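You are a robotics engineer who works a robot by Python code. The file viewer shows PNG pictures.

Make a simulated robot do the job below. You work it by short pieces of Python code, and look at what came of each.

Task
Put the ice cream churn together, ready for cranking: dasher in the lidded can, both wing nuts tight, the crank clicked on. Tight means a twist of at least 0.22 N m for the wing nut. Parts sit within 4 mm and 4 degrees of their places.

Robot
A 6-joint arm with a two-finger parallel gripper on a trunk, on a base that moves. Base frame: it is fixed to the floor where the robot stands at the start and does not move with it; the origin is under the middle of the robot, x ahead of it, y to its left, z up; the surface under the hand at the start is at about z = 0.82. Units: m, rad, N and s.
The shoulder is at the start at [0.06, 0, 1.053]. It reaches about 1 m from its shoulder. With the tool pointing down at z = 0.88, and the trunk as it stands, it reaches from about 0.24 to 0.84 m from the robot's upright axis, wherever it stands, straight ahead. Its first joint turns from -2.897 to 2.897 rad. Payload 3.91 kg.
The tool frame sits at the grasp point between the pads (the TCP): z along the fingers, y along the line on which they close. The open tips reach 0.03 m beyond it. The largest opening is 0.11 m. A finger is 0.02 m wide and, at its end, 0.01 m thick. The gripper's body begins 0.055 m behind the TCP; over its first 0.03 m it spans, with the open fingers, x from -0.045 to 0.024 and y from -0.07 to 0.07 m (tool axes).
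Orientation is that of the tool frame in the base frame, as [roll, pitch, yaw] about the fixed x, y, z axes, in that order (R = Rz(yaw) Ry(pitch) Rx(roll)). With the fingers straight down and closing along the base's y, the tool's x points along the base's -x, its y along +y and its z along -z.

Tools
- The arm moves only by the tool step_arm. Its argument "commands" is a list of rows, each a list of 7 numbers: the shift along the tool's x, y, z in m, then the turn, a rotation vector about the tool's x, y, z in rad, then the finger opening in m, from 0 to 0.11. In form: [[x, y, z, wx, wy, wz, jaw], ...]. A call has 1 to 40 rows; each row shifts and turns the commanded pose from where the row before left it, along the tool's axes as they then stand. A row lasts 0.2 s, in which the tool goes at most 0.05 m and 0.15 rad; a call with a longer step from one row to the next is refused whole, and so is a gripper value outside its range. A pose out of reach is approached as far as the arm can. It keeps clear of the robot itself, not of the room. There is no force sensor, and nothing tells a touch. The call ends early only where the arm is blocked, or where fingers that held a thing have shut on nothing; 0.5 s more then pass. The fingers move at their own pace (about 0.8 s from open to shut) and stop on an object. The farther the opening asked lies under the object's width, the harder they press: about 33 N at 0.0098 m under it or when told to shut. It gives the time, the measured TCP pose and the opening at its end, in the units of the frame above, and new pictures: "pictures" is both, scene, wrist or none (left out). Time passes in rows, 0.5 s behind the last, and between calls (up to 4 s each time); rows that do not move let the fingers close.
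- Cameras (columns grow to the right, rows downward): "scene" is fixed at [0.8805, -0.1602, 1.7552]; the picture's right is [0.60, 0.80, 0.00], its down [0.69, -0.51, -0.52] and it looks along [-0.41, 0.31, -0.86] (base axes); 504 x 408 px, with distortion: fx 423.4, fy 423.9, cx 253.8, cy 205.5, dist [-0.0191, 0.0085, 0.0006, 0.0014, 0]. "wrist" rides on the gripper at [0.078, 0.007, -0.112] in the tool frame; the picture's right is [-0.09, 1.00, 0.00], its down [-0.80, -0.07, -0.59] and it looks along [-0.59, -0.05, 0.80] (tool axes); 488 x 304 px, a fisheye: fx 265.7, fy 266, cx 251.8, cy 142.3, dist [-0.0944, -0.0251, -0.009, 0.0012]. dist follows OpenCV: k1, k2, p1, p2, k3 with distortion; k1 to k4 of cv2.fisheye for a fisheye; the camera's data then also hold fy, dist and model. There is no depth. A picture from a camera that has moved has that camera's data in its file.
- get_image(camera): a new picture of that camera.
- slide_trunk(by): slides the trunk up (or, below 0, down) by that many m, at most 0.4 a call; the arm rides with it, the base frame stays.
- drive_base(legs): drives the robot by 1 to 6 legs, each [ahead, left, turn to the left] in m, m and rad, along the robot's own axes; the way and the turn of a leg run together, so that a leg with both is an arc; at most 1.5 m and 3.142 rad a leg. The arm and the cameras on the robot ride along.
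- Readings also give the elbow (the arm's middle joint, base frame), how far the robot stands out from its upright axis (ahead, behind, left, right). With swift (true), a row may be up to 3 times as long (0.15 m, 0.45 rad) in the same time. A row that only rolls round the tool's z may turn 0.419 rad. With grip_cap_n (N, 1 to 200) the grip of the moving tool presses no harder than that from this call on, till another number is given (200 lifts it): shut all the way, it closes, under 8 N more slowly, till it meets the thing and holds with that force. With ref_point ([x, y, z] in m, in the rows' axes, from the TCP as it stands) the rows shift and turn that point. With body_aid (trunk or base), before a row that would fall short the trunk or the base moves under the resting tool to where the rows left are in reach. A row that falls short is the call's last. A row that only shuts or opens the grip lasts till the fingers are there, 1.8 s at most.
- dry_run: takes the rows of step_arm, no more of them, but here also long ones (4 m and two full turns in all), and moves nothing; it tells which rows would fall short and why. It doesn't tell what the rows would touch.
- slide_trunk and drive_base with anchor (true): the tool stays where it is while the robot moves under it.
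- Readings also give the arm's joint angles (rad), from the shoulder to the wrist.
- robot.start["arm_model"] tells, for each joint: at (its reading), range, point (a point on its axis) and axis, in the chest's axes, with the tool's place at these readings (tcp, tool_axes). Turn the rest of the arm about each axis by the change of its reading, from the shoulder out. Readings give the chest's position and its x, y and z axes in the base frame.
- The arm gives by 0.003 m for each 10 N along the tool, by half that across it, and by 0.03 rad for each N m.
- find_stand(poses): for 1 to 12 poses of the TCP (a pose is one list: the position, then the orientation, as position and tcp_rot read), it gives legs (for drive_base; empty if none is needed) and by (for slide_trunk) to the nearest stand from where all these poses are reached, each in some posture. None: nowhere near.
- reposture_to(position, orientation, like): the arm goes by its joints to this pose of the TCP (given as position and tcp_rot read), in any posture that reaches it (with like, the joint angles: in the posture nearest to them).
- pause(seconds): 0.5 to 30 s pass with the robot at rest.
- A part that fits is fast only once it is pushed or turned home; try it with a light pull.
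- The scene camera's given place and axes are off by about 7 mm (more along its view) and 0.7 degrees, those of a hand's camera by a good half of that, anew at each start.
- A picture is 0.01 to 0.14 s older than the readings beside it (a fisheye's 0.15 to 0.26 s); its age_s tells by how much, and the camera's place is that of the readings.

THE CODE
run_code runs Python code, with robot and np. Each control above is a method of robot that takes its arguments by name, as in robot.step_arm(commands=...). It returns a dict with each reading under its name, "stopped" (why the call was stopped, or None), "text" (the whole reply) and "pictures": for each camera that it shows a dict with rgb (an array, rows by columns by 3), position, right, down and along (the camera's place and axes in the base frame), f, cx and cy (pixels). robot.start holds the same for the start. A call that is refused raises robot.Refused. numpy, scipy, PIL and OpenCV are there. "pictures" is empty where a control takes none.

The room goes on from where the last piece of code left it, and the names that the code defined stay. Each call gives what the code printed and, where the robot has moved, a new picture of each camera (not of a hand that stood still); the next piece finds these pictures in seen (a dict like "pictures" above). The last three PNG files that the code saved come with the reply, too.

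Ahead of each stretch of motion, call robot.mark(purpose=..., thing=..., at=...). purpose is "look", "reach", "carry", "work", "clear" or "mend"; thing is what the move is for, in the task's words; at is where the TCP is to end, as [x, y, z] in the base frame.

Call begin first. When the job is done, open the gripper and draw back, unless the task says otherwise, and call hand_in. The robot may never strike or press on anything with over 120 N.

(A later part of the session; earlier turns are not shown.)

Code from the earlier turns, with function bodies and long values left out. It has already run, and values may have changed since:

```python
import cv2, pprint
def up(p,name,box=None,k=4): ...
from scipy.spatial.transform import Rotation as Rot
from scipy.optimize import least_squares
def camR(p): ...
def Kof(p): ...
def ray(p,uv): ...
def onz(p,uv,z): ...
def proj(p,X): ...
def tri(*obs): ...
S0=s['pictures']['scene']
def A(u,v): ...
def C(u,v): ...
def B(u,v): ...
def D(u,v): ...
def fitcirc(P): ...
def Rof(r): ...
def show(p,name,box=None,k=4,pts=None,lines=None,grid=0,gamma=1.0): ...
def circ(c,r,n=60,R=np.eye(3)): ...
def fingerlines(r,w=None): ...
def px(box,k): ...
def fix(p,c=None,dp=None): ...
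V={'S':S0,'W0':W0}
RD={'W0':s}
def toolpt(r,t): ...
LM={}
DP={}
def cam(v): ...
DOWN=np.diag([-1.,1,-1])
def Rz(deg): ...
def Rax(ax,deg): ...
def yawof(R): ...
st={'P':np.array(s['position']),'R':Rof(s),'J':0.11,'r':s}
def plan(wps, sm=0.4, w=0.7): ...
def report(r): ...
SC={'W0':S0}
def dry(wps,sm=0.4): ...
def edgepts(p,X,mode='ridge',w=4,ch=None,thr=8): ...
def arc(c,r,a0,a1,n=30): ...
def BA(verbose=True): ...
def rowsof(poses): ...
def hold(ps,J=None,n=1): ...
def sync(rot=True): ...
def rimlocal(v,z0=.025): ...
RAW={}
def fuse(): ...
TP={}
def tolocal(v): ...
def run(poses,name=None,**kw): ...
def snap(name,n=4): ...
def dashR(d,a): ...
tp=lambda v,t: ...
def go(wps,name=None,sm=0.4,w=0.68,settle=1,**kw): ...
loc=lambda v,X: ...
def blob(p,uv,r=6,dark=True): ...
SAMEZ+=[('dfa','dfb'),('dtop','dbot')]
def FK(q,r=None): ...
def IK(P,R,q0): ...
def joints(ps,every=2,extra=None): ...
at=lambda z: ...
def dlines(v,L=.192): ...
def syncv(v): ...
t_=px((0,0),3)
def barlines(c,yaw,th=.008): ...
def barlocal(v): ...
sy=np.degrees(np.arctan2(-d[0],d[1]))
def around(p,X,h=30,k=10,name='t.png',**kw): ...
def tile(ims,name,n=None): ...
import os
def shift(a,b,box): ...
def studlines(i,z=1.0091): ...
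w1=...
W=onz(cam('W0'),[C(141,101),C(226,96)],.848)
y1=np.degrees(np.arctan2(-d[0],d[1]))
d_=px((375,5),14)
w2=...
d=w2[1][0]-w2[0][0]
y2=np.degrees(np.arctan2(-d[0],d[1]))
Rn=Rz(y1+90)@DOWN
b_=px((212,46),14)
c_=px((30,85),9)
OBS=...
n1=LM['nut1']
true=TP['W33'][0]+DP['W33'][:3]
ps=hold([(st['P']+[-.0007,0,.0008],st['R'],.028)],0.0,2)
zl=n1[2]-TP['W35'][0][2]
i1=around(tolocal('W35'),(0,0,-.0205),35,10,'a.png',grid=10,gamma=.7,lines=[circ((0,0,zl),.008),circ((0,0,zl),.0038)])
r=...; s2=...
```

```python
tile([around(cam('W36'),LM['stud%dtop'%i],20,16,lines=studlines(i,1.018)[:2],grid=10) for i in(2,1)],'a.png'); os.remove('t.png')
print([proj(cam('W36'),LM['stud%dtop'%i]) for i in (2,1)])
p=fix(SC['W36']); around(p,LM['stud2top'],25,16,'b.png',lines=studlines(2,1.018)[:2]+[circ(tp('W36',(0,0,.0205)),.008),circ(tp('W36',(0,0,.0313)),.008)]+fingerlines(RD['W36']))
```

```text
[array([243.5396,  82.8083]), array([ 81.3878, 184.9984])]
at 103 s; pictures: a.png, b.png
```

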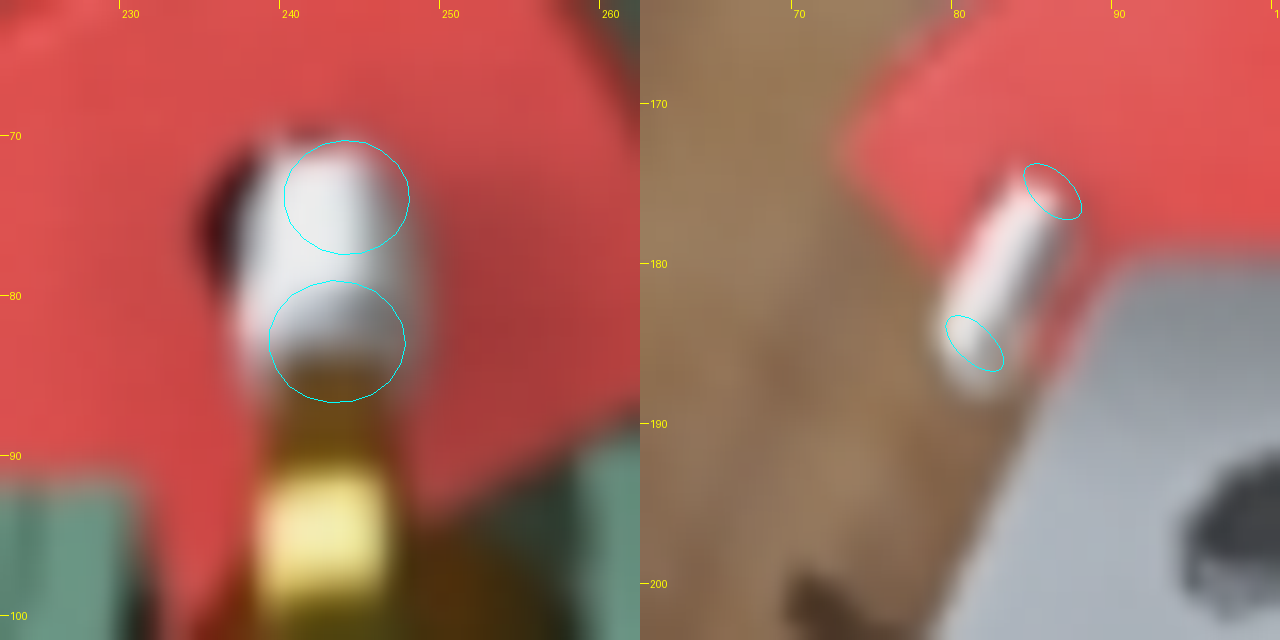

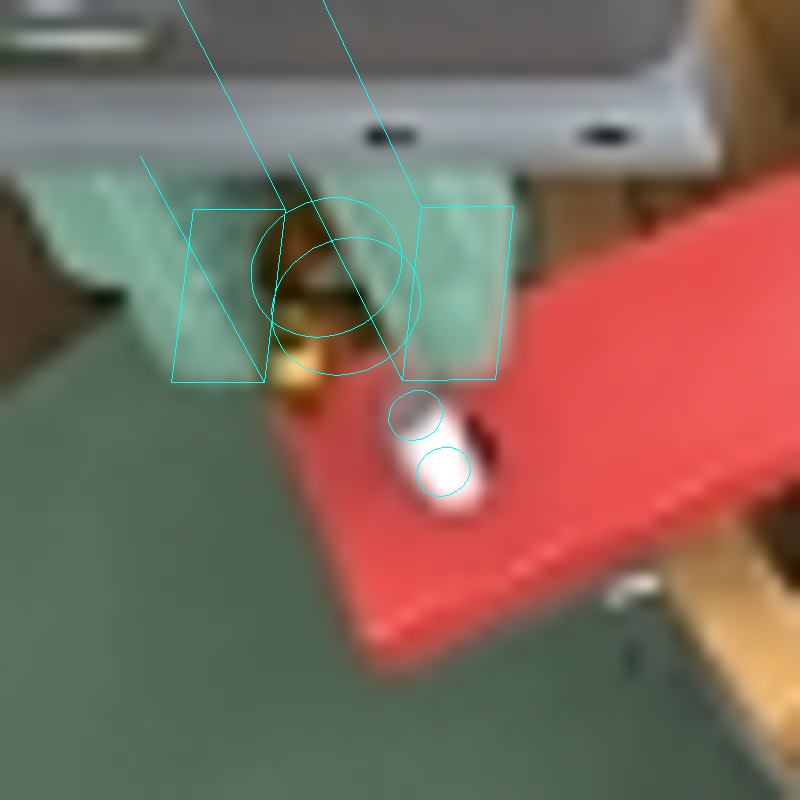

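```python
st['P']=st['P']+[-.0025,-.0013,-.0007]
r=go([((s2[0],s2[1],1.078),None,None,.04),((s2[0],s2[1],1.0625),None,None,.02)],'W37',settle=1); snap('W37')
def nutview(v,zl=-.0203,k=9,h=40,name='t.png'):
    return around(tolocal(v),(0,0,-.0205),h,k,name,grid=10,gamma=.7,lines=[circ((0,0,zl),.008)])
tile([nutview('W36'),nutview('W37')],'a.png'); os.remove('t.png')
p=fix(SC['W37']); around(p,LM['stud2top'],25,16,'b.png')
print(r['text'])
```

```text
t 104.8 stopped None pos [0.5581, -0.1244, 1.0648] err mm [0.9 0.7 2.3] rot err deg [-0.08  0.34 -0.15] jaw 0.0148 q [0.4, 0.691, 0.0, 1.152, -0.003, 1.302, -2.911]
  fused [ 0.5582 -0.1246  1.0652] err [1.  0.5 2.7] [-0.06  0.35 -0.12]
time_s: 104.8
position: [0.5581, -0.1244, 1.0648]
tcp_rot: [3.137, 0.004, -0.631]
gripper_width: 0.0148
joint angles: [0.4, 0.691, 0.0, 1.152, -0.003, 1.302, -2.911]
elbow: [0.276, 0.0668, 1.4178]
joints allow a turn about the tool's z of: [5.934, 0.0]
trunk travel left (down, up): [-0.468, 0.072]
robot x, y, heading: [0.0034, 0.1597, 0.0]
stands out: [0.643, 0.28, 0.28, 0.359]
chest position: [0.0012, 0.1582, 1.0524]
chest axes: [[1.0, -0.0002, -0.0006], [0.0002, 1.0, 0.0007], [0.0006, -0.0007, 1.0]]
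at 105 s; pictures: scene, wrist, a.png, b.png
```

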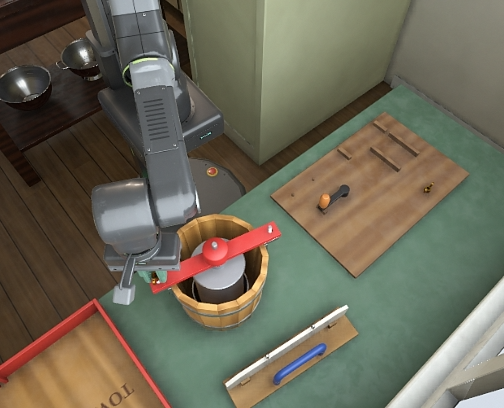

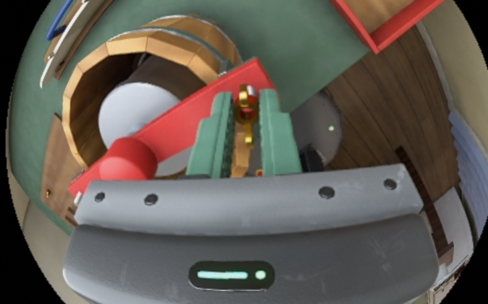

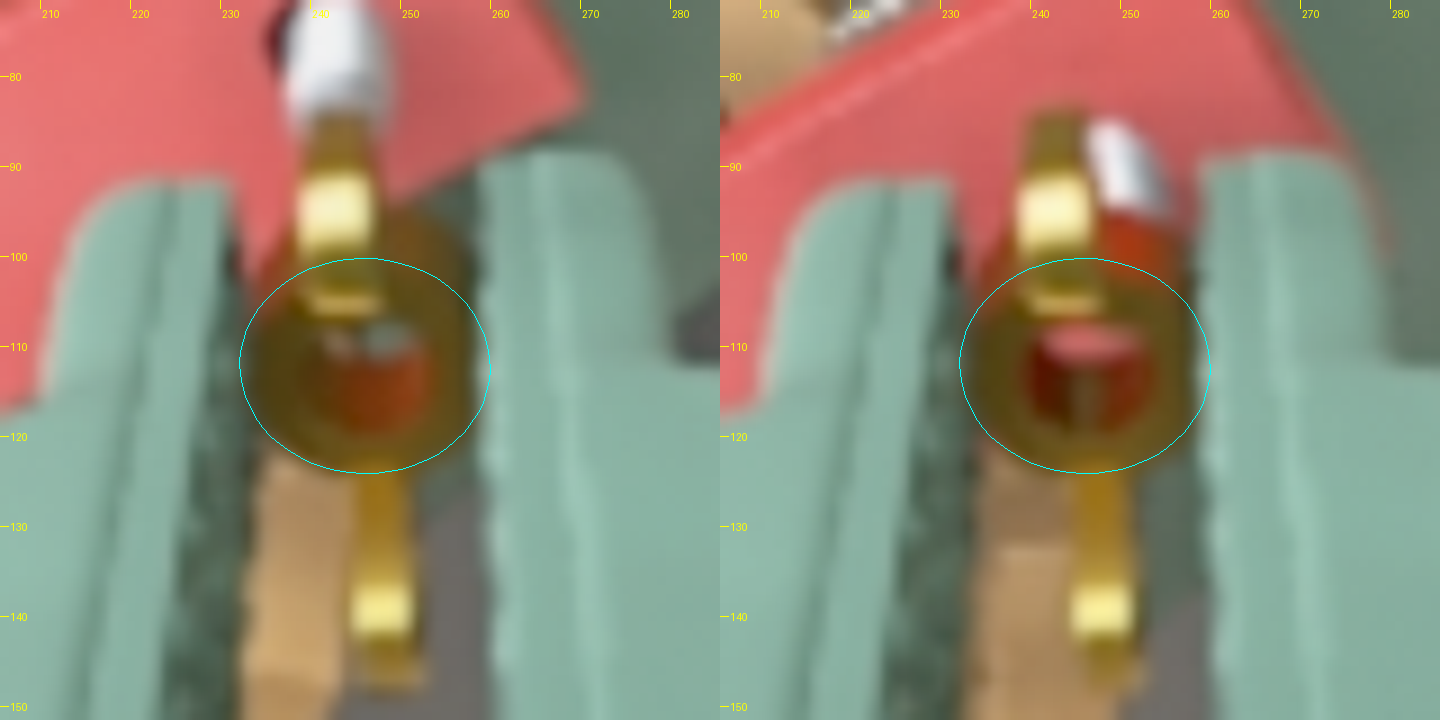

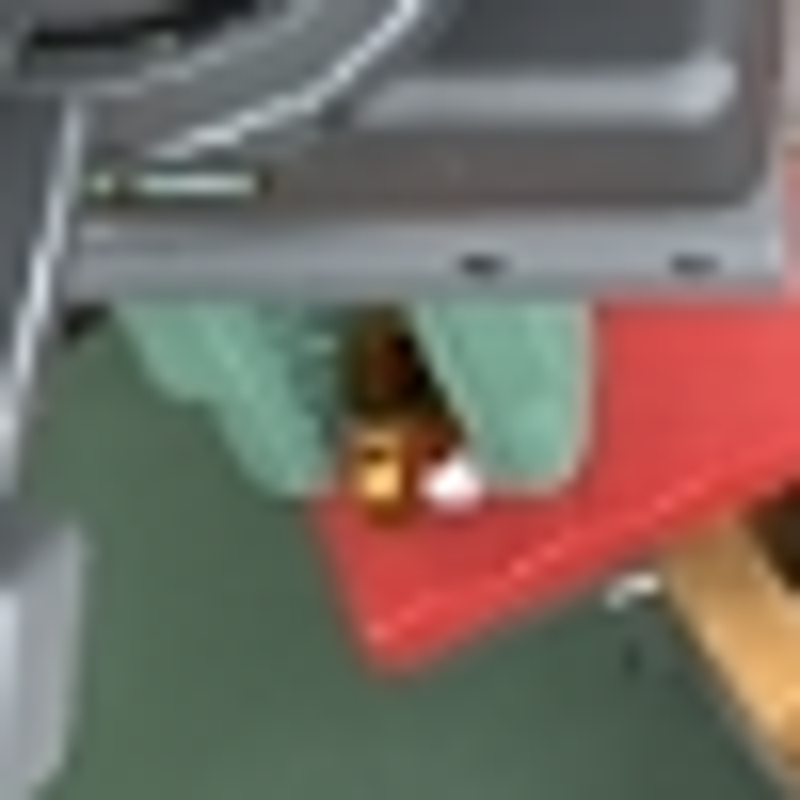

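```python
p=tolocal('W37'); z=TP['W37'][0][2]
i1=around(p,(0,0,-.03),30,14,grid=10,gamma=.7,lines=[circ((0,0,1.018-z),.004),circ((0,0,1.035-z),.004),circ((0,0,-.0313),.008)])
i2=around(cam('W36'),LM['stud2top'],30,14,grid=10,gamma=.7,lines=[circ((*s2[:2],1.018),.004),circ((*s2[:2],1.035),.004)])
tile([i1,i2],'a.png'); os.remove('t.png')
bc=np.array([.5781,-.0098,1.018])
def barlines(c,yaw):
    R=Rz(yaw)
    cs=np.array([(-.016,-.1305),(-.016,.1305),(.016,.1305),(.016,-.1305),(-.016,-.1305)])
    return [np.array([c+R@np.r_[a+(b-a)*t,0] for a,b in zip(cs[:-1],cs[1:]) for t in np.linspace(0,1,15)]),circ(c+[0,0,.0455],.0045)]
tile([show(cam(v),'t.png',(60,35,290,200),4,lines=barlines(bc,sy)) for v in('W36','W37')],'b.png'); os.remove('t.png')
```

```text
at 105 s; pictures: a.png, b.png
```

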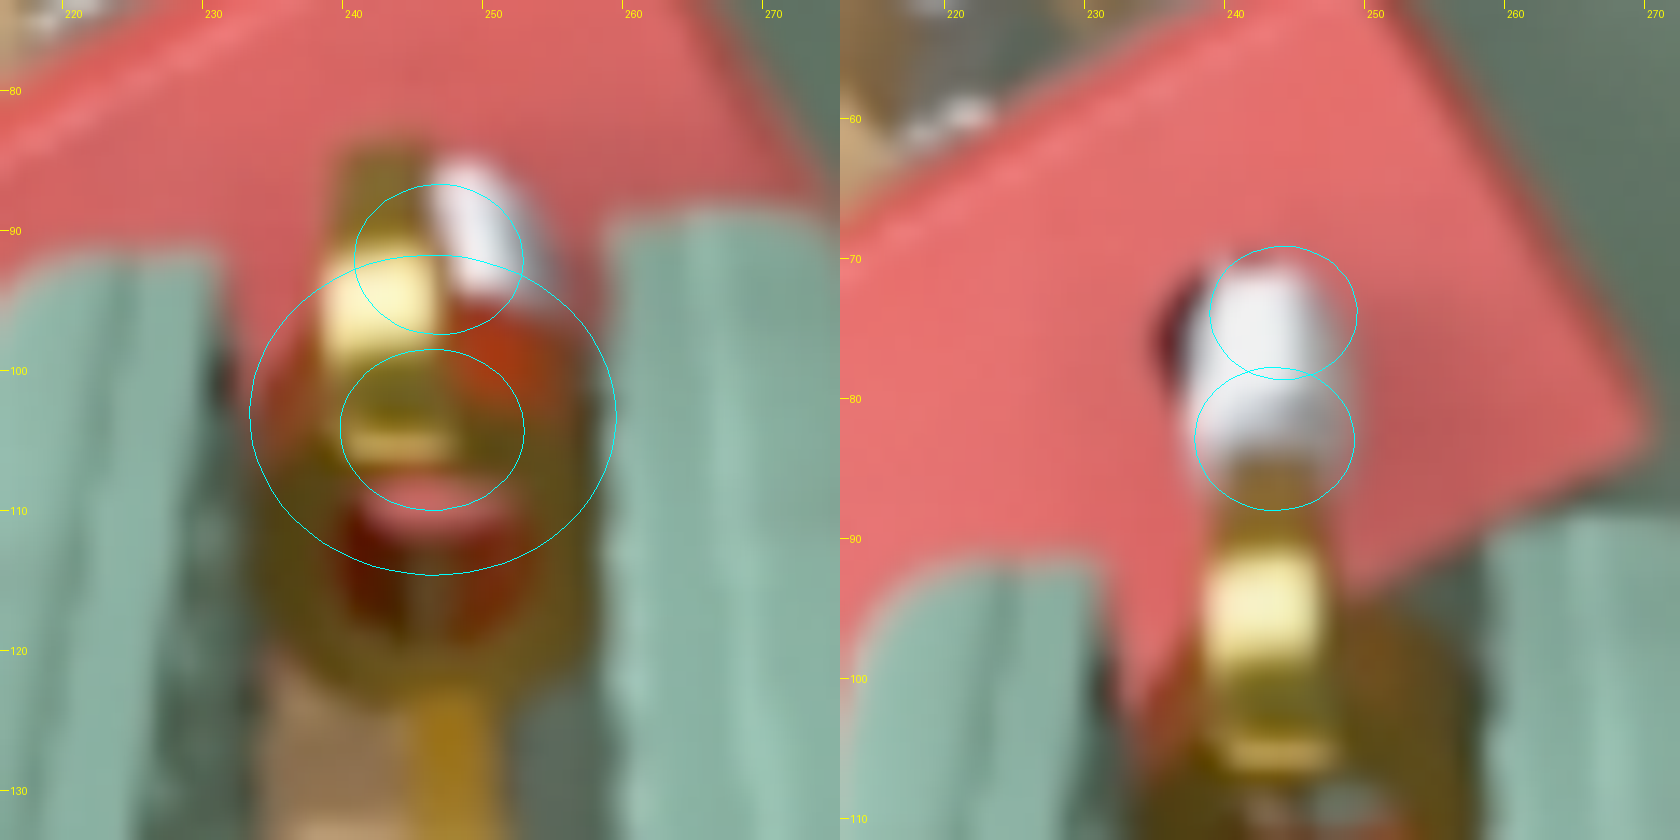

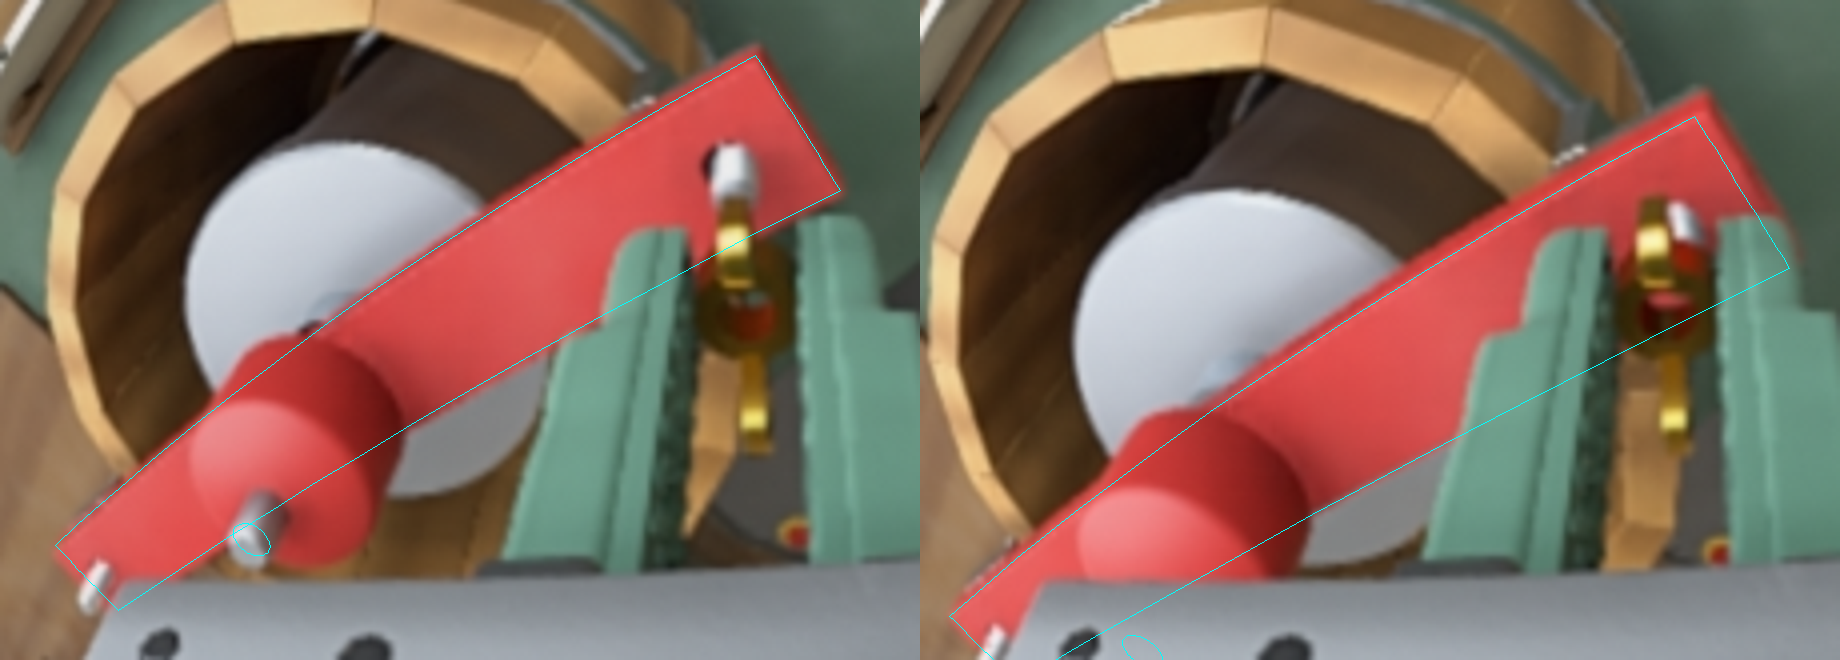

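```python
def ortho(p,c,z,h=.02,res=.0004):
    g=np.arange(-h,h,res); X,Y=np.meshgrid(g,g)
    uv=proj(p,np.c_[c[0]+X.ravel(),c[1]+Y.ravel(),np.full(X.size,z)]).reshape(*X.shape,2).astype(np.float32)
    return cv2.remap(p['rgb'],uv[...,0],uv[...,1],cv2.INTER_CUBIC)
def match(pa,pb,X,h=.008,res=.0004,ch=(.3,.6,.1)):
    a=(ortho(pa,X,X[2],h,res)@np.array(ch)).astype(np.float32); b=(ortho(pb,X,X[2],h+.008,res)@np.array(ch)).astype(np.float32)
    m=cv2.matchTemplate(b,a,cv2.TM_CCOEFF_NORMED); m=cv2.resize(m,None,fx=5,fy=5,interpolation=cv2.INTER_CUBIC)
    j,i=np.unravel_index(m.argmax(),m.shape); d=(np.array([i,j])+.5)/5-.5-(b.shape[0]-a.shape[0])/2
    return d*res,m.max()
q_=px((60,35),4)
feats=[(q_(758,45),1.018),(q_(235,14),1.0),(q_(375,27),1.0),(q_(520,78),1.0),(q_(134,108),1.0),(q_(118,72),1.0),(q_(85,178),1.0),(q_(52,540),1.018),(q_(643,102),.99),(t_(181,318),.8286),(t_(1098,138),.82),(t_(150,560),.84),(t_(142,240),.88),(t_(168,100),.85)]
for uv,z in feats:
    X=onz(cam('W36'),uv,z); d,c=match(cam('W36'),cam('W37'),X,.008 if z>.9 else .02); print(X,np.round(d*1000,1),round(c,2))
print(V['W37']['age_s'],RAW['W37'][0]-V['W37']['position'],FK(RD['W37']['joint angles'])[0],FK(RD['W36']['joint angles'],RD['W36'])[0])
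print(shift(S0,SC['W37'],(185,306,250,330)))
tile([around(fix(SC[v]),LM['stud2top'],25,16,lines=[circ(tp(v,(0,0,.0205)),.008)]+fingerlines(RD[v])) for v in('W36','W37')],'a.png');os.remove('t.png')
```

```text
[ 0.5721 -0.1428  1.018 ] [ 1.1 -2.6] 0.98
[ 0.6572 -0.0636  1.    ] [-0.2 -3.4] 0.99
[ 0.6277 -0.0844  1.    ] [ 0.2 -3. ] 0.97
[ 0.5961 -0.0985  1.    ] [ 0.1 -2.9] 1.0
[ 0.6662 -0.0255  1.    ] [-0.2 -3.8] 1.0
[ 0.6765 -0.0297  1.    ] [-0.2 -3.8] 1.0
[0.6686 0.0021 1.    ] [-0.2 -3.8] 1.0
[0.6191 0.1149 1.018 ] [ 0.2 -5.5] 0.79
[ 0.5726 -0.1103  0.99  ] [-0.2 -2.5] 0.93
[0.7363 0.2545 0.8286] [ 0.6 -5.4] 0.97
[ 0.4195 -0.2564  0.82  ] [-3.5 -3.8] 0.97
[0.6774 0.5863 0.84  ] [-1.4 -8.2] 0.93
[0.7808 0.1746 0.88  ] [-1.  -5.3] 0.99
[0.8325 0.1062 0.85  ] [-0.6 -3.1] 0.99
0.193 [ 0.0002 -0.0002  0.0004] [ 0.5582 -0.1244  1.0656] [ 0.5533 -0.1274  1.0947]
(array([ 0.0073, -0.0059]), 0.9991847048892673)
at 105 s; pictures: a.png
```

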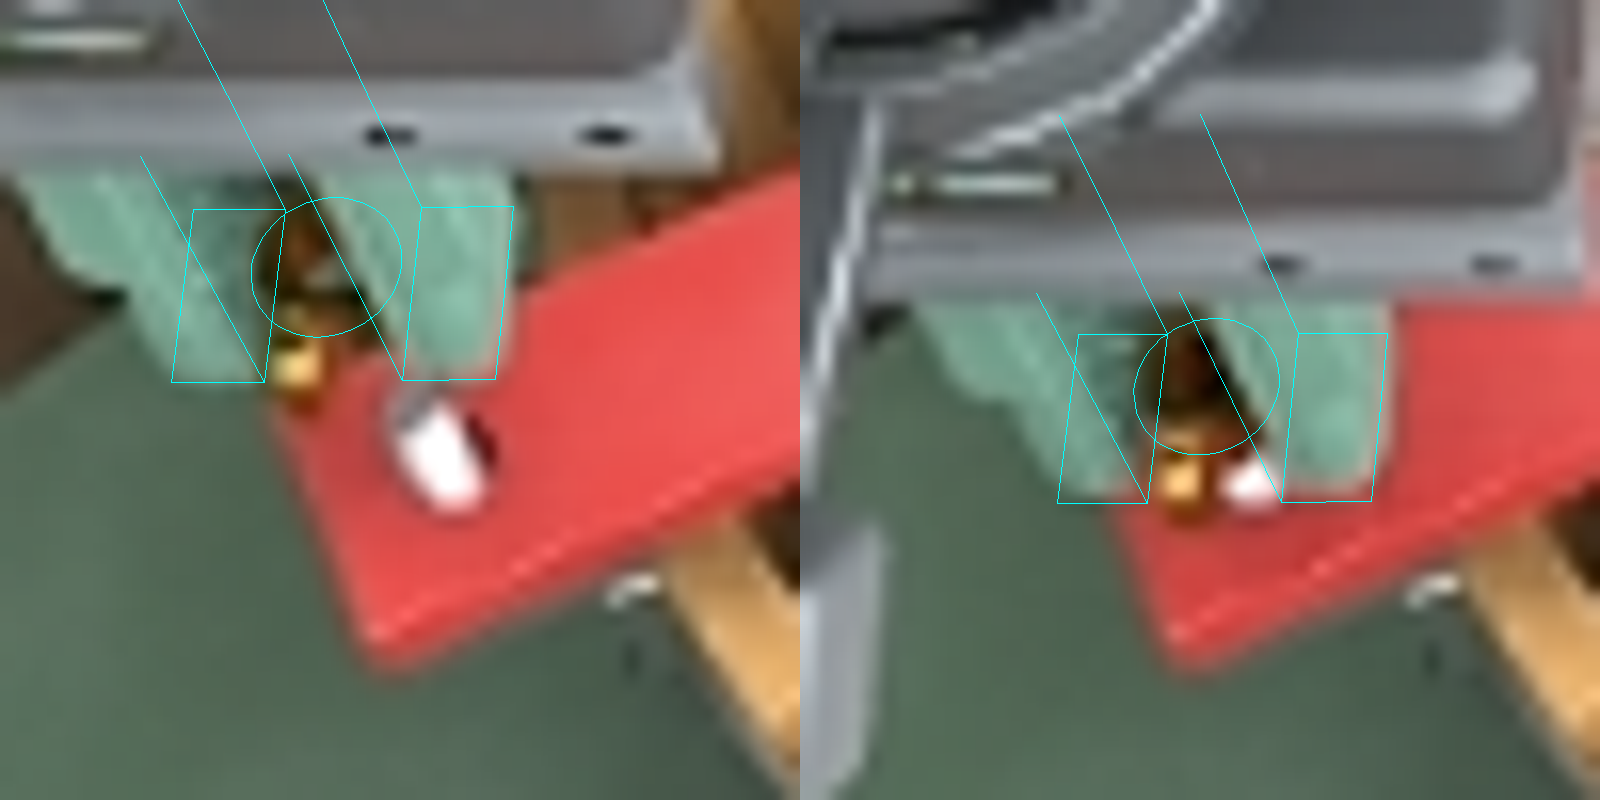

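```python
robot.mark(purpose='work',thing='wing nut',at=[s2[0],s2[1],1.05])
P=st['P'].copy()
r=run(hold([(P+[0,-.0005,.002],st['R'],0.),(P+[-.0002,-.0016,.0025],st['R'],0.),(P+[-.0003,-.0023,.002],st['R'],0.),(P+[-.0003,-.0023,.001],st['R'],0.),(P+[-.0003,-.0023,-.001],st['R'],0.)],None,2),'W38'); snap('W38')
def stv(v,k=14):
    p=tolocal(v); z=TP[v][0][2]
    return around(p,(0,0,-.03),30,k,grid=10,gamma=.7,lines=[circ((0,0,1.018-z),.004),circ((0,0,-.0203),.008)])
tile([stv('W37'),stv('W38')],'a.png'); os.remove('t.png')
FX=[onz(cam('W36'),uv,z) for uv,z in feats]
def reg(v,ref='W36',FX=FX):
    pb=fix(V[v]); U=[];Xs=[]
    for X in FX:
        d,c=match(cam(ref),pb,X,.008 if X[2]>.9 else .02)
        if c>.9: U.append(proj(pb,X+[*d,0]));Xs.append(X)
    P0=TP[v][0]
    def mk(x):
        q=dict(pb);R=Rot.from_rotvec(x[3:]).as_matrix(); q['position']=P0+x[:3]+R@(pb['position']-P0)
        for k in('right','down','along'): q[k]=R@pb[k]
        return q
    o=least_squares(lambda x:np.r_[(proj(mk(x),Xs)-U).ravel()/.3,x[3:]/.002,x[:3]/.003],np.zeros(6),loss='soft_l1')
    print(v,len(Xs),'true TCP',P0+o.x[:3],'corr mm',np.round(o.x*1000,1),'rms',np.sqrt(np.mean(o.fun**2)).round(2))
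    return P0+o.x[:3]
reg('W37');reg('W38'); print(st['P'])
```

```text
t 106.3 stopped None pos [0.5584, -0.1259, 1.0611] err mm [ 1.5  1.5 -0.4] rot err deg [ 0.14  0.25 -0.15] jaw 0.0148 q [0.407, 0.696, 0.0, 1.155, 0.0, 1.293, -2.918]
  fused [ 0.5584 -0.1258  1.0608] err [ 1.5  1.5 -0.7] [ 0.19  0.29 -0.11]
W37 13 true TCP [ 0.5577 -0.1221  1.0655] corr mm [-0.5  2.5  0.3  0.8 -6.4  1.2] rms 1.38
W38 12 true TCP [ 0.5573 -0.1245  1.0609] corr mm [-1.1  1.3  0.1 -0.5 -4.4  0.5] rms 1.55
[ 0.5569 -0.1274  1.0615]
at 106 s; pictures: scene, wrist, a.png
```

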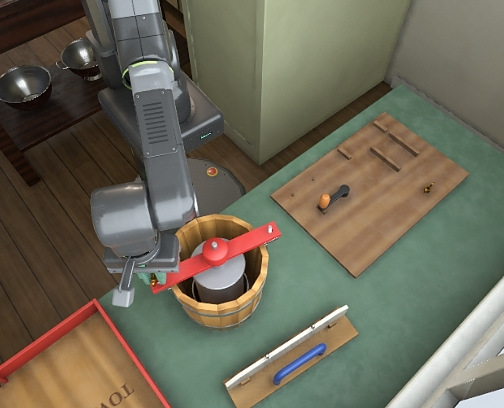

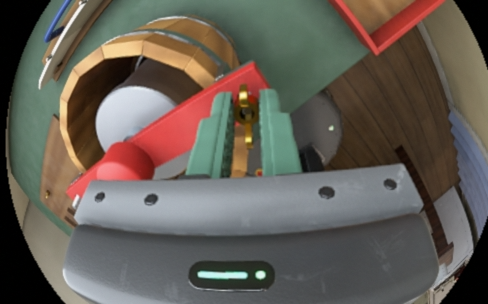

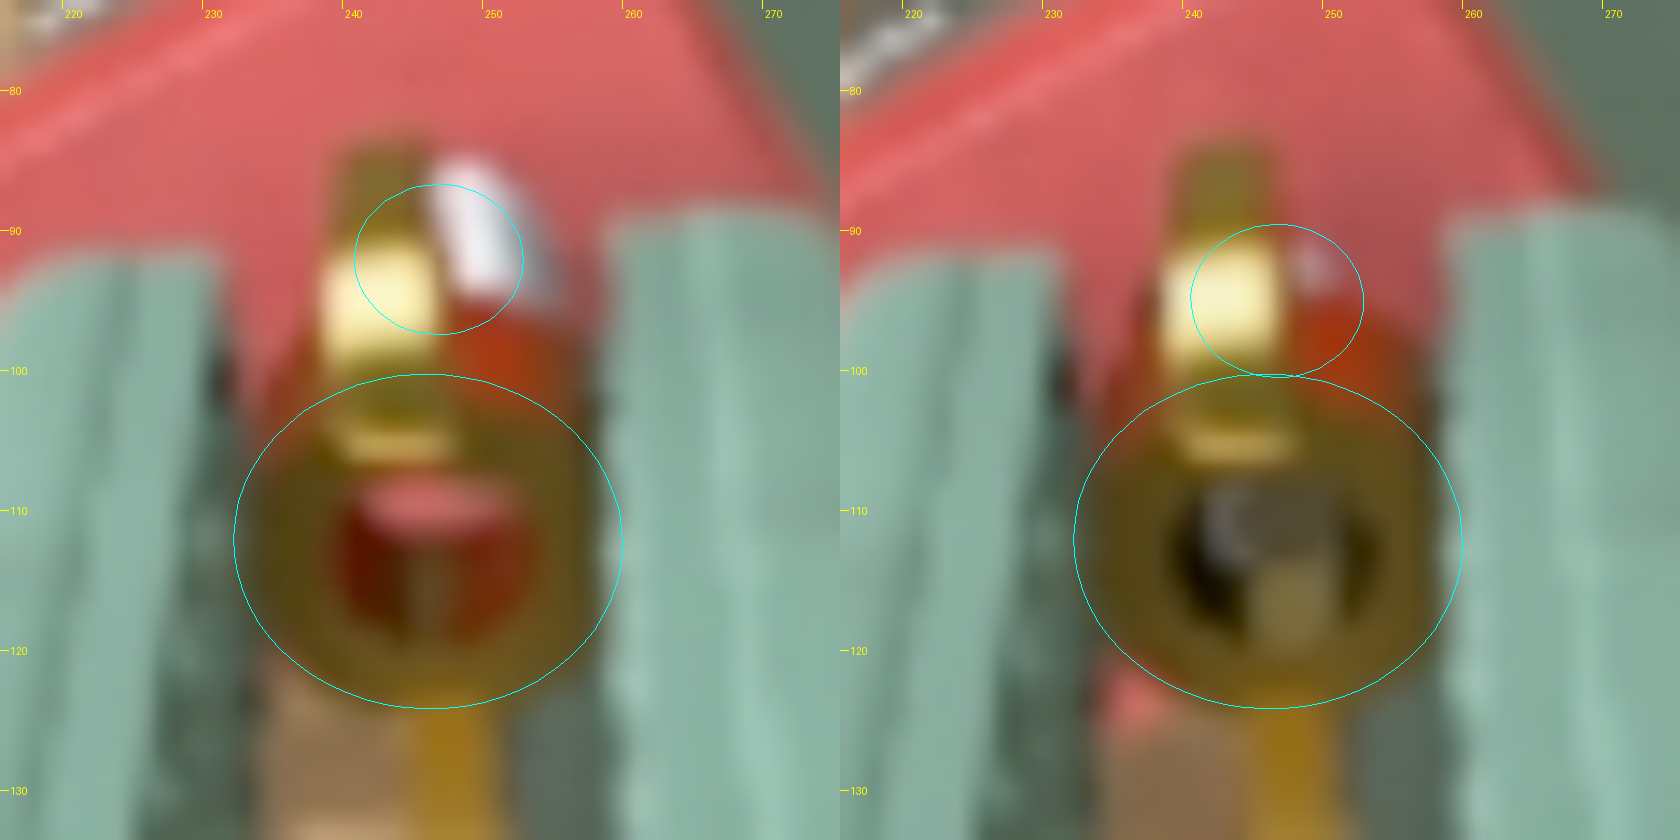

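```python
r=go([(st['P']+[0,0,-.005],None,None,.015)],'W39',sm=.2,settle=1); snap('W39')
tile([stv('W38'),stv('W39')],'a.png'); os.remove('t.png')
reg('W39'); print(st['P'])
```

```text
t 107.2 stopped None pos [0.5568, -0.1257, 1.0585] err mm [-0.1  1.7  2. ] rot err deg [ 0.14  0.25 -0.15] jaw 0.0148 q [0.407, 0.7, 0.0, 1.161, 0.0, 1.285, -2.918]
  fused [ 0.5571 -0.1263  1.0581] err [0.2 1.  1.6] [ 0.18  0.25 -0.09]
W39 12 true TCP [ 0.5574 -0.1243  1.057 ] corr mm [ 0.2  2.  -1.2 -0.2 -5.9  0.9] rms 1.91
[ 0.5569 -0.1274  1.0565]
at 107 s; pictures: scene, wrist, a.png
```

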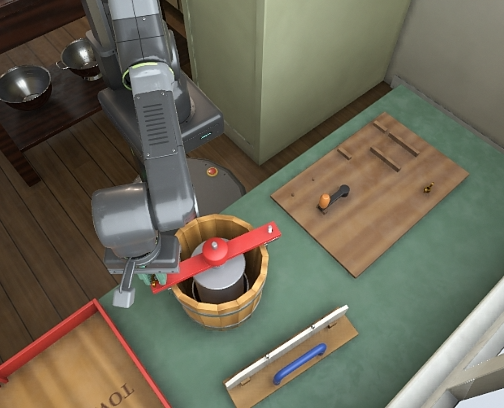

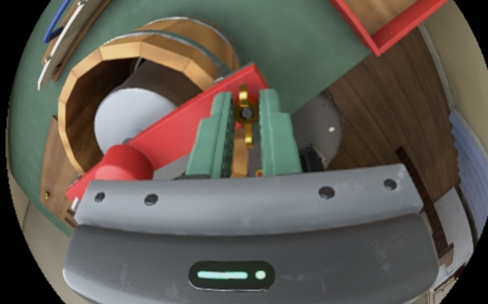

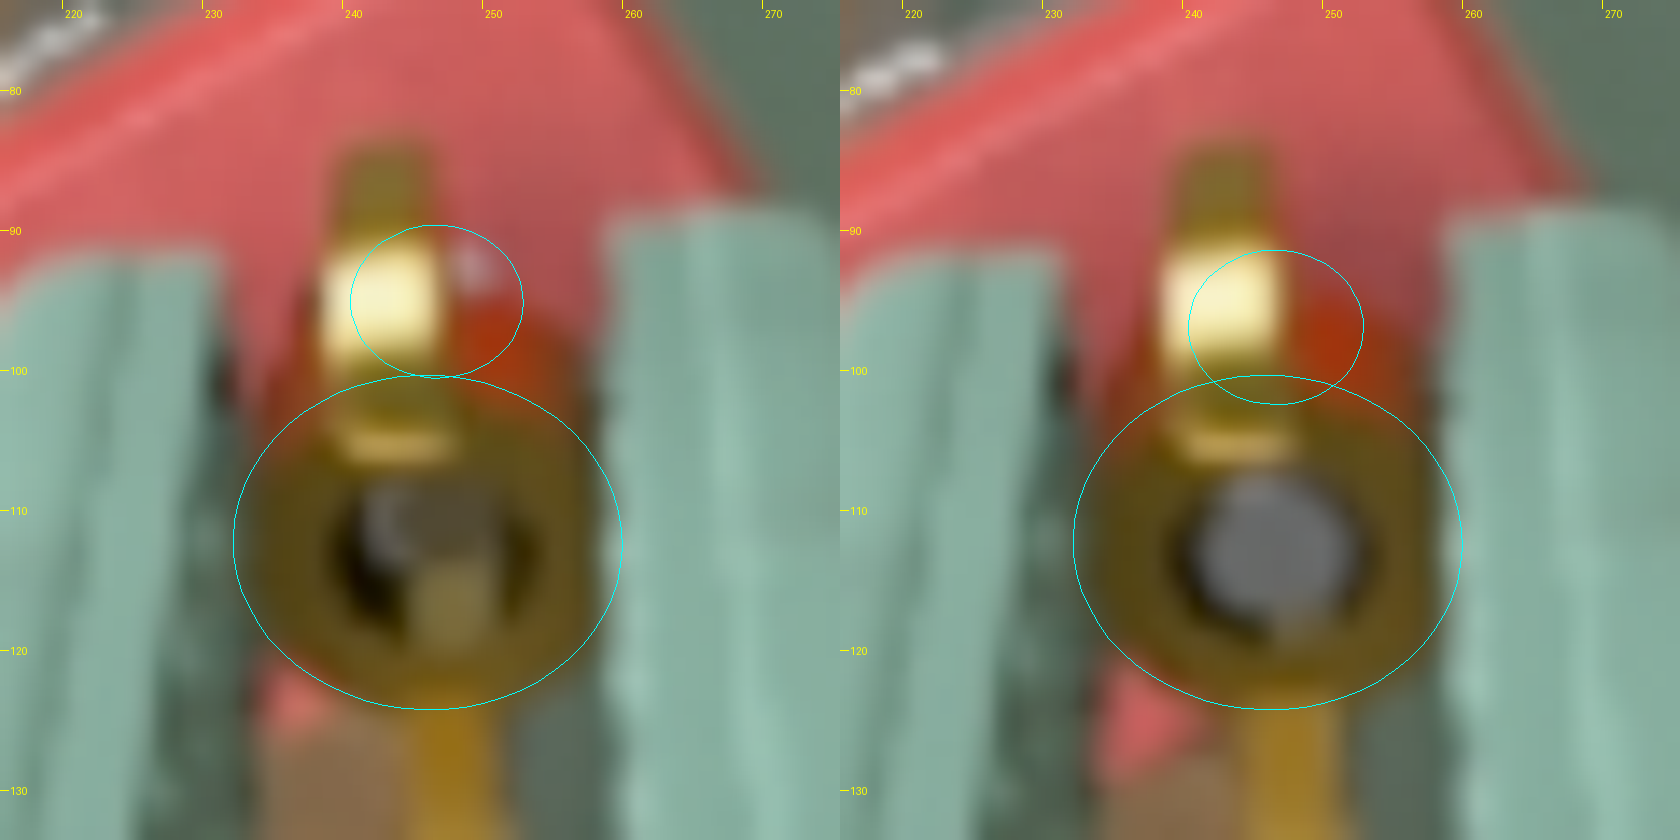

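```python
r=go([(st['P']+[0,0.0003,-.003],None,None,.015)],'W40',sm=.2,settle=1); snap('W40')
tile([stv('W39'),stv('W40')],'a.png'); os.remove('t.png')
reg('W40'); print(st['P'])
```

```text
t 108.1 stopped None pos [0.5576, -0.1264, 1.0545] err mm [0.7 0.7 1. ] rot err deg [ 0.14  0.25 -0.04] jaw 0.0148 q [0.405, 0.702, 0.0, 1.164, 0.0, 1.279, -2.918]
  fused [ 0.5573 -0.1265  1.0543] err [0.4 0.6 0.8] [ 0.13  0.23 -0.05]
W40 11 true TCP [ 0.557  -0.1242  1.0549] corr mm [-0.3  2.3  0.6 -0.3 -2.5 -0.6] rms 1.94
[ 0.5569 -0.1271  1.0535]
at 108 s; pictures: scene, wrist, a.png
```

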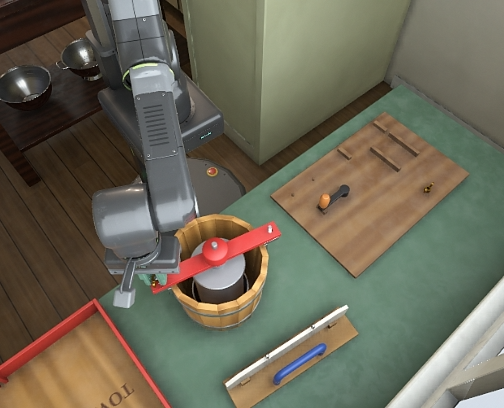

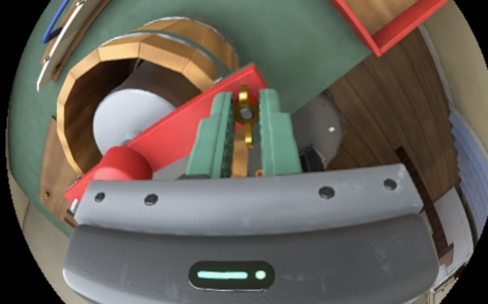

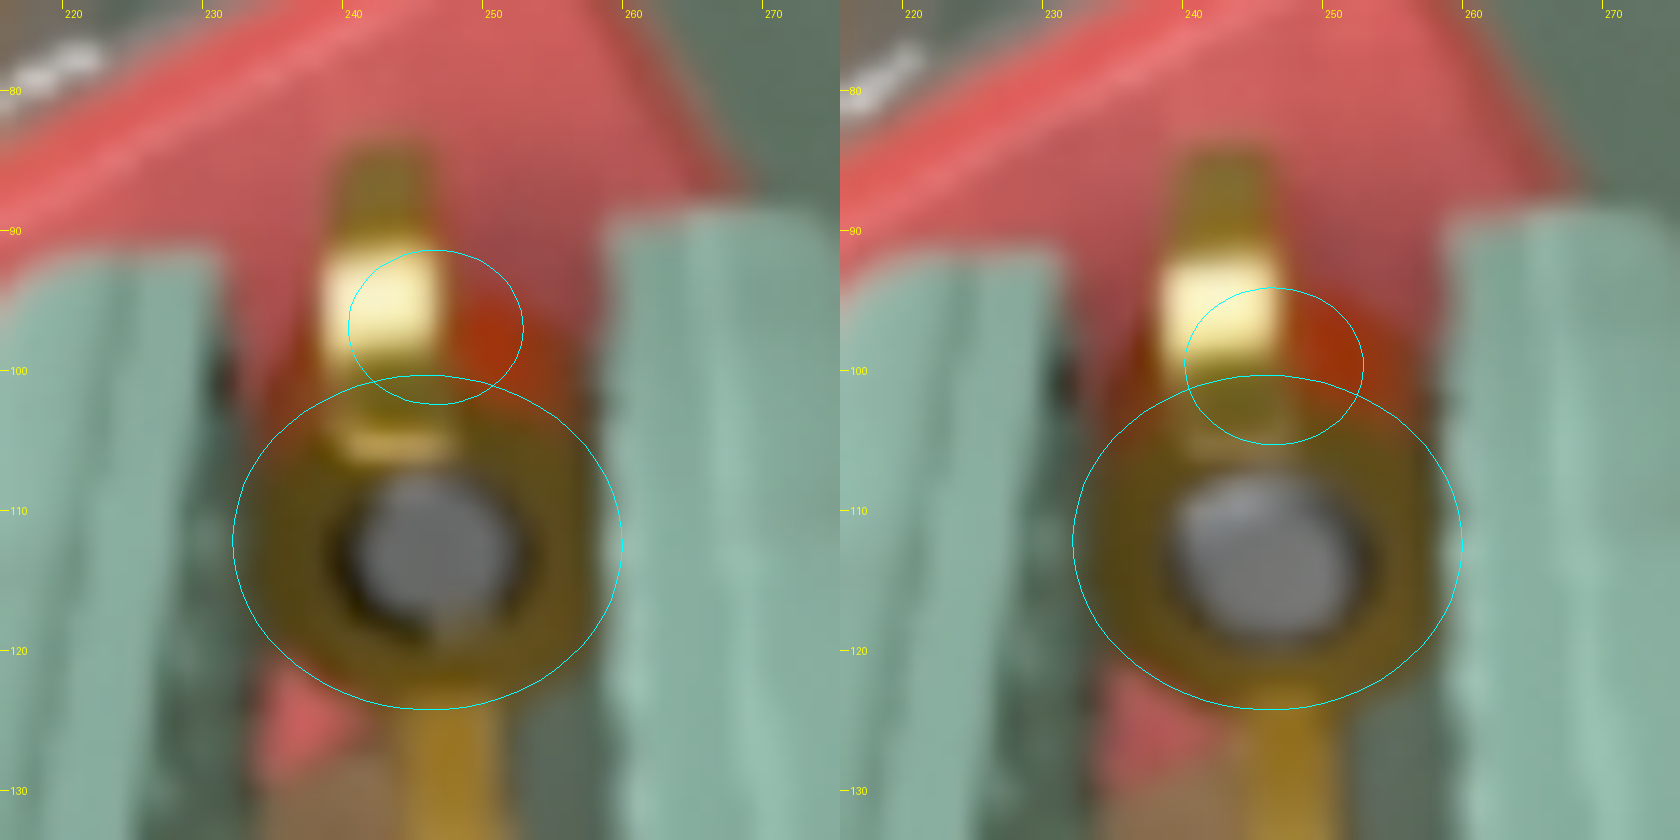

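```python
r=go([(st['P']+[0,0.0002,-.003],None,None,.015)],'W41',sm=.2,settle=1); snap('W41')
tile([stv('W40'),stv('W41')],'a.png'); os.remove('t.png')
reg('W41'); print(st['P'])
for a,b in(('W38','W39'),('W39','W40'),('W40','W41')): print(a,b,shift(V[a],V[b],(60,50,120,130)),shift(V[a],V[b],(225,55,275,82)))
```

```text
t 109.0 stopped None pos [0.5575, -0.1264, 1.0545] err mm [0.6 0.5 4. ] rot err deg [ 0.07  0.16 -0.04] jaw 0.0148 q [0.407, 0.703, 0.0, 1.164, 0.0, 1.278, -2.918]
  fused [ 0.5573 -0.1265  1.0542] err [0.4 0.3 3.7] [ 0.08  0.16 -0.05]
W41 11 true TCP [ 0.557  -0.1242  1.0549] corr mm [-0.3  2.3  0.7  0.  -2.2 -0.5] rms 1.88
[ 0.5569 -0.1269  1.0505]
W38 W39 (array([-1.5286,  1.5103]), 0.9982622938355273) (array([0.1682, 1.6383]), 0.9795321945090226)
W39 W40 (array([-1.3889,  0.7418]), 0.9987543720685224) (array([-0.1707,  0.5871]), 0.9889386090478335)
W40 W41 (array([0.0306, 0.0141]), 0.9998840062625219) (array([-0.0279,  0.0161]), 0.9980103728947514)
at 109 s; pictures: scene, wrist, a.png
```

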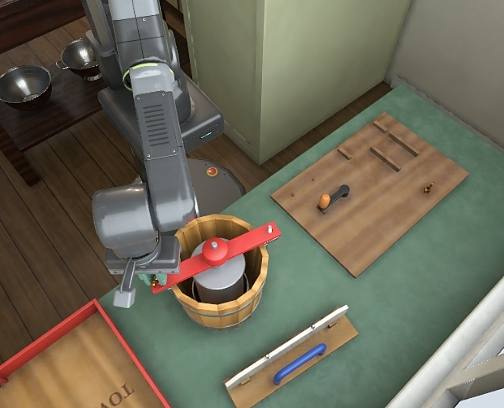

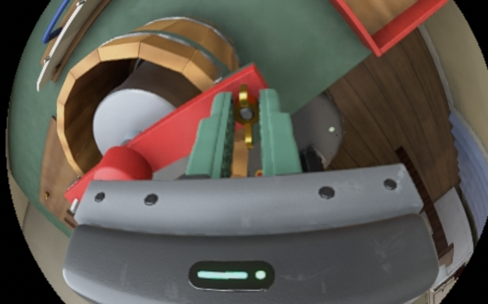

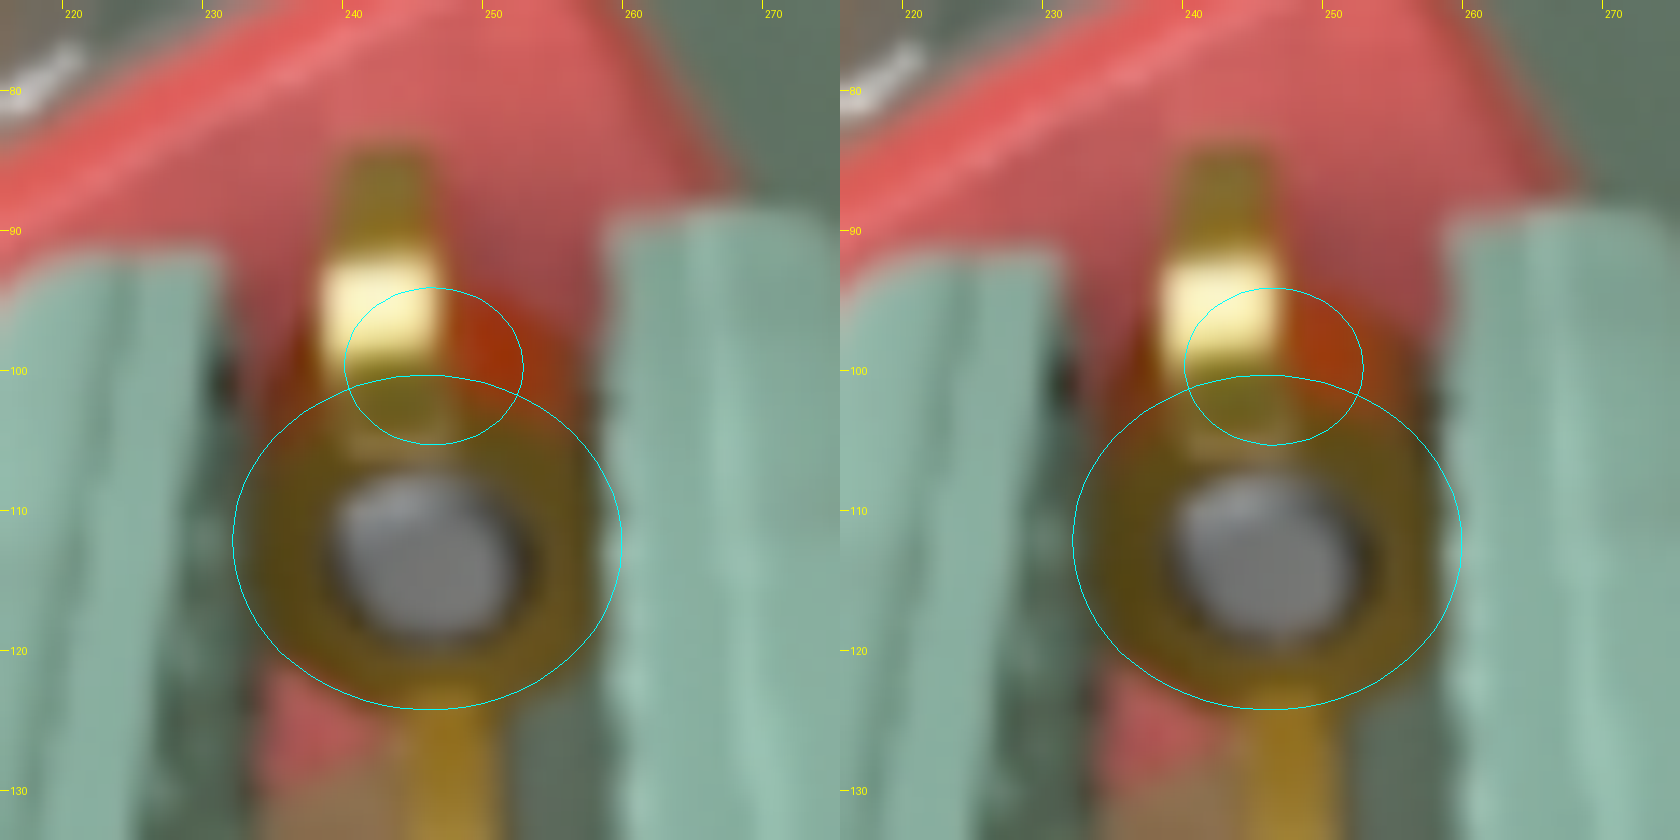

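```python
def rollposes(deg,J=None,base=None,mx=.40):
    P,R,J0=base or (st['P'],st['R'],st['J']); J=J0 if J is None else J
    a=np.radians(deg); n=int(np.ceil(abs(a)/mx))
    wts=np.ones(n) if n<3 else np.r_[.5,np.ones(n-1),.5]
    return [(P,R@Rot.from_rotvec([0,0,t]).as_matrix(),J) for t in a*np.cumsum(wts)/wts.sum()]
TURN={2:0.,1:0.}
r=run(rollposes(165),'W42'); snap('W42'); TURN[2]+=165
tile([stv('W41'),stv('W42')],'a.png'); os.remove('t.png')
print(shift(S0,SC['W42'],(200,310,250,330)))
```

```text
t 111.2 stopped None pos [0.5563, -0.1269, 1.0538] err mm [-0.6 -0.   3.3] rot err deg [ 0.05  0.04 -0.06] jaw 0.0148 q [0.405, 0.7, 0.0, 1.171, -0.002, 1.271, -0.037]
  fused [ 0.5572 -0.1259  1.0536] err [0.2 1.  3.1] [ 0.04  0.09 -0.04]
(array([-0.0628,  0.0479]), 0.9896565754145628)
at 111 s; pictures: scene, wrist, a.png
```

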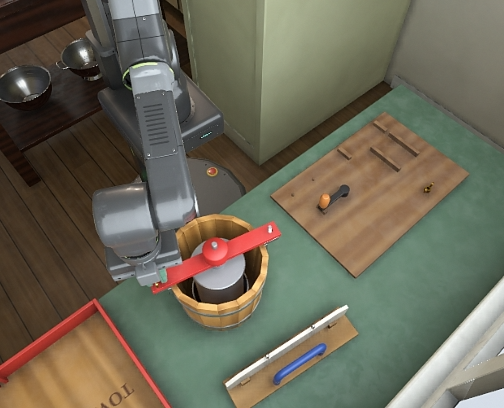

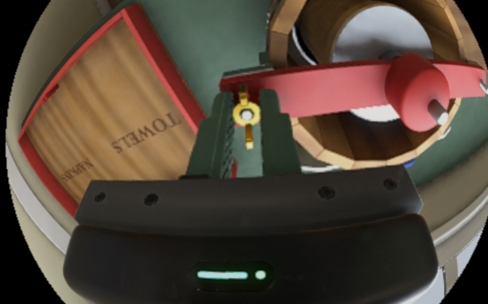

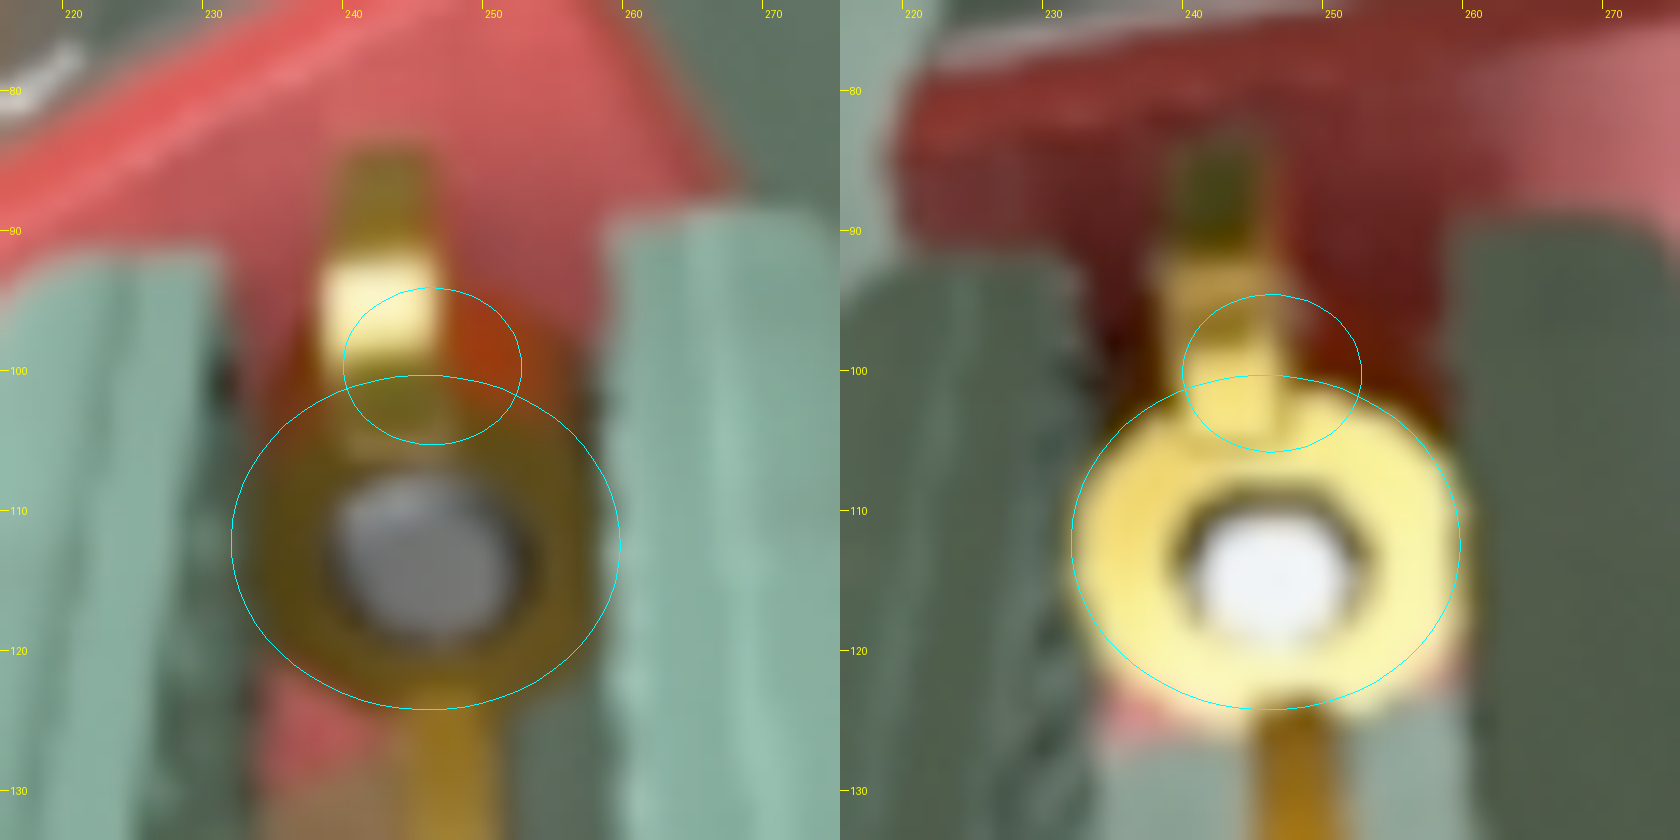

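```python
print(r['joints allow a turn about the tool\'s z of'])
r=run(rollposes(168),'W43'); snap('W43'); TURN[2]+=168
tile([stv('W41'),stv('W43')],'a.png'); os.remove('t.png')
print(r['joints allow a turn about the tool\'s z of'])
reg('W43')
```

```text
[2.967, -2.967]
t 113.3 stopped None pos [0.5576, -0.1265, 1.0533] err mm [0.7 0.4 2.8] rot err deg [-0.09  0.01  0.  ] jaw 0.0148 q [0.405, 0.702, 0.0, 1.169, 0.0, 1.271, 2.894]
  fused [ 0.5575 -0.1265  1.0536] err [0.6 0.3 3.1] [-0.03  0.04  0.04]
[0.0, -5.76]
W43 2 true TCP [ 0.5498 -0.1149  1.0348] corr mm [ -7.8  11.6 -18.8  -0.7   0.6  -5.7] rms 6.17
at 113 s; pictures: scene, wrist, a.png
```

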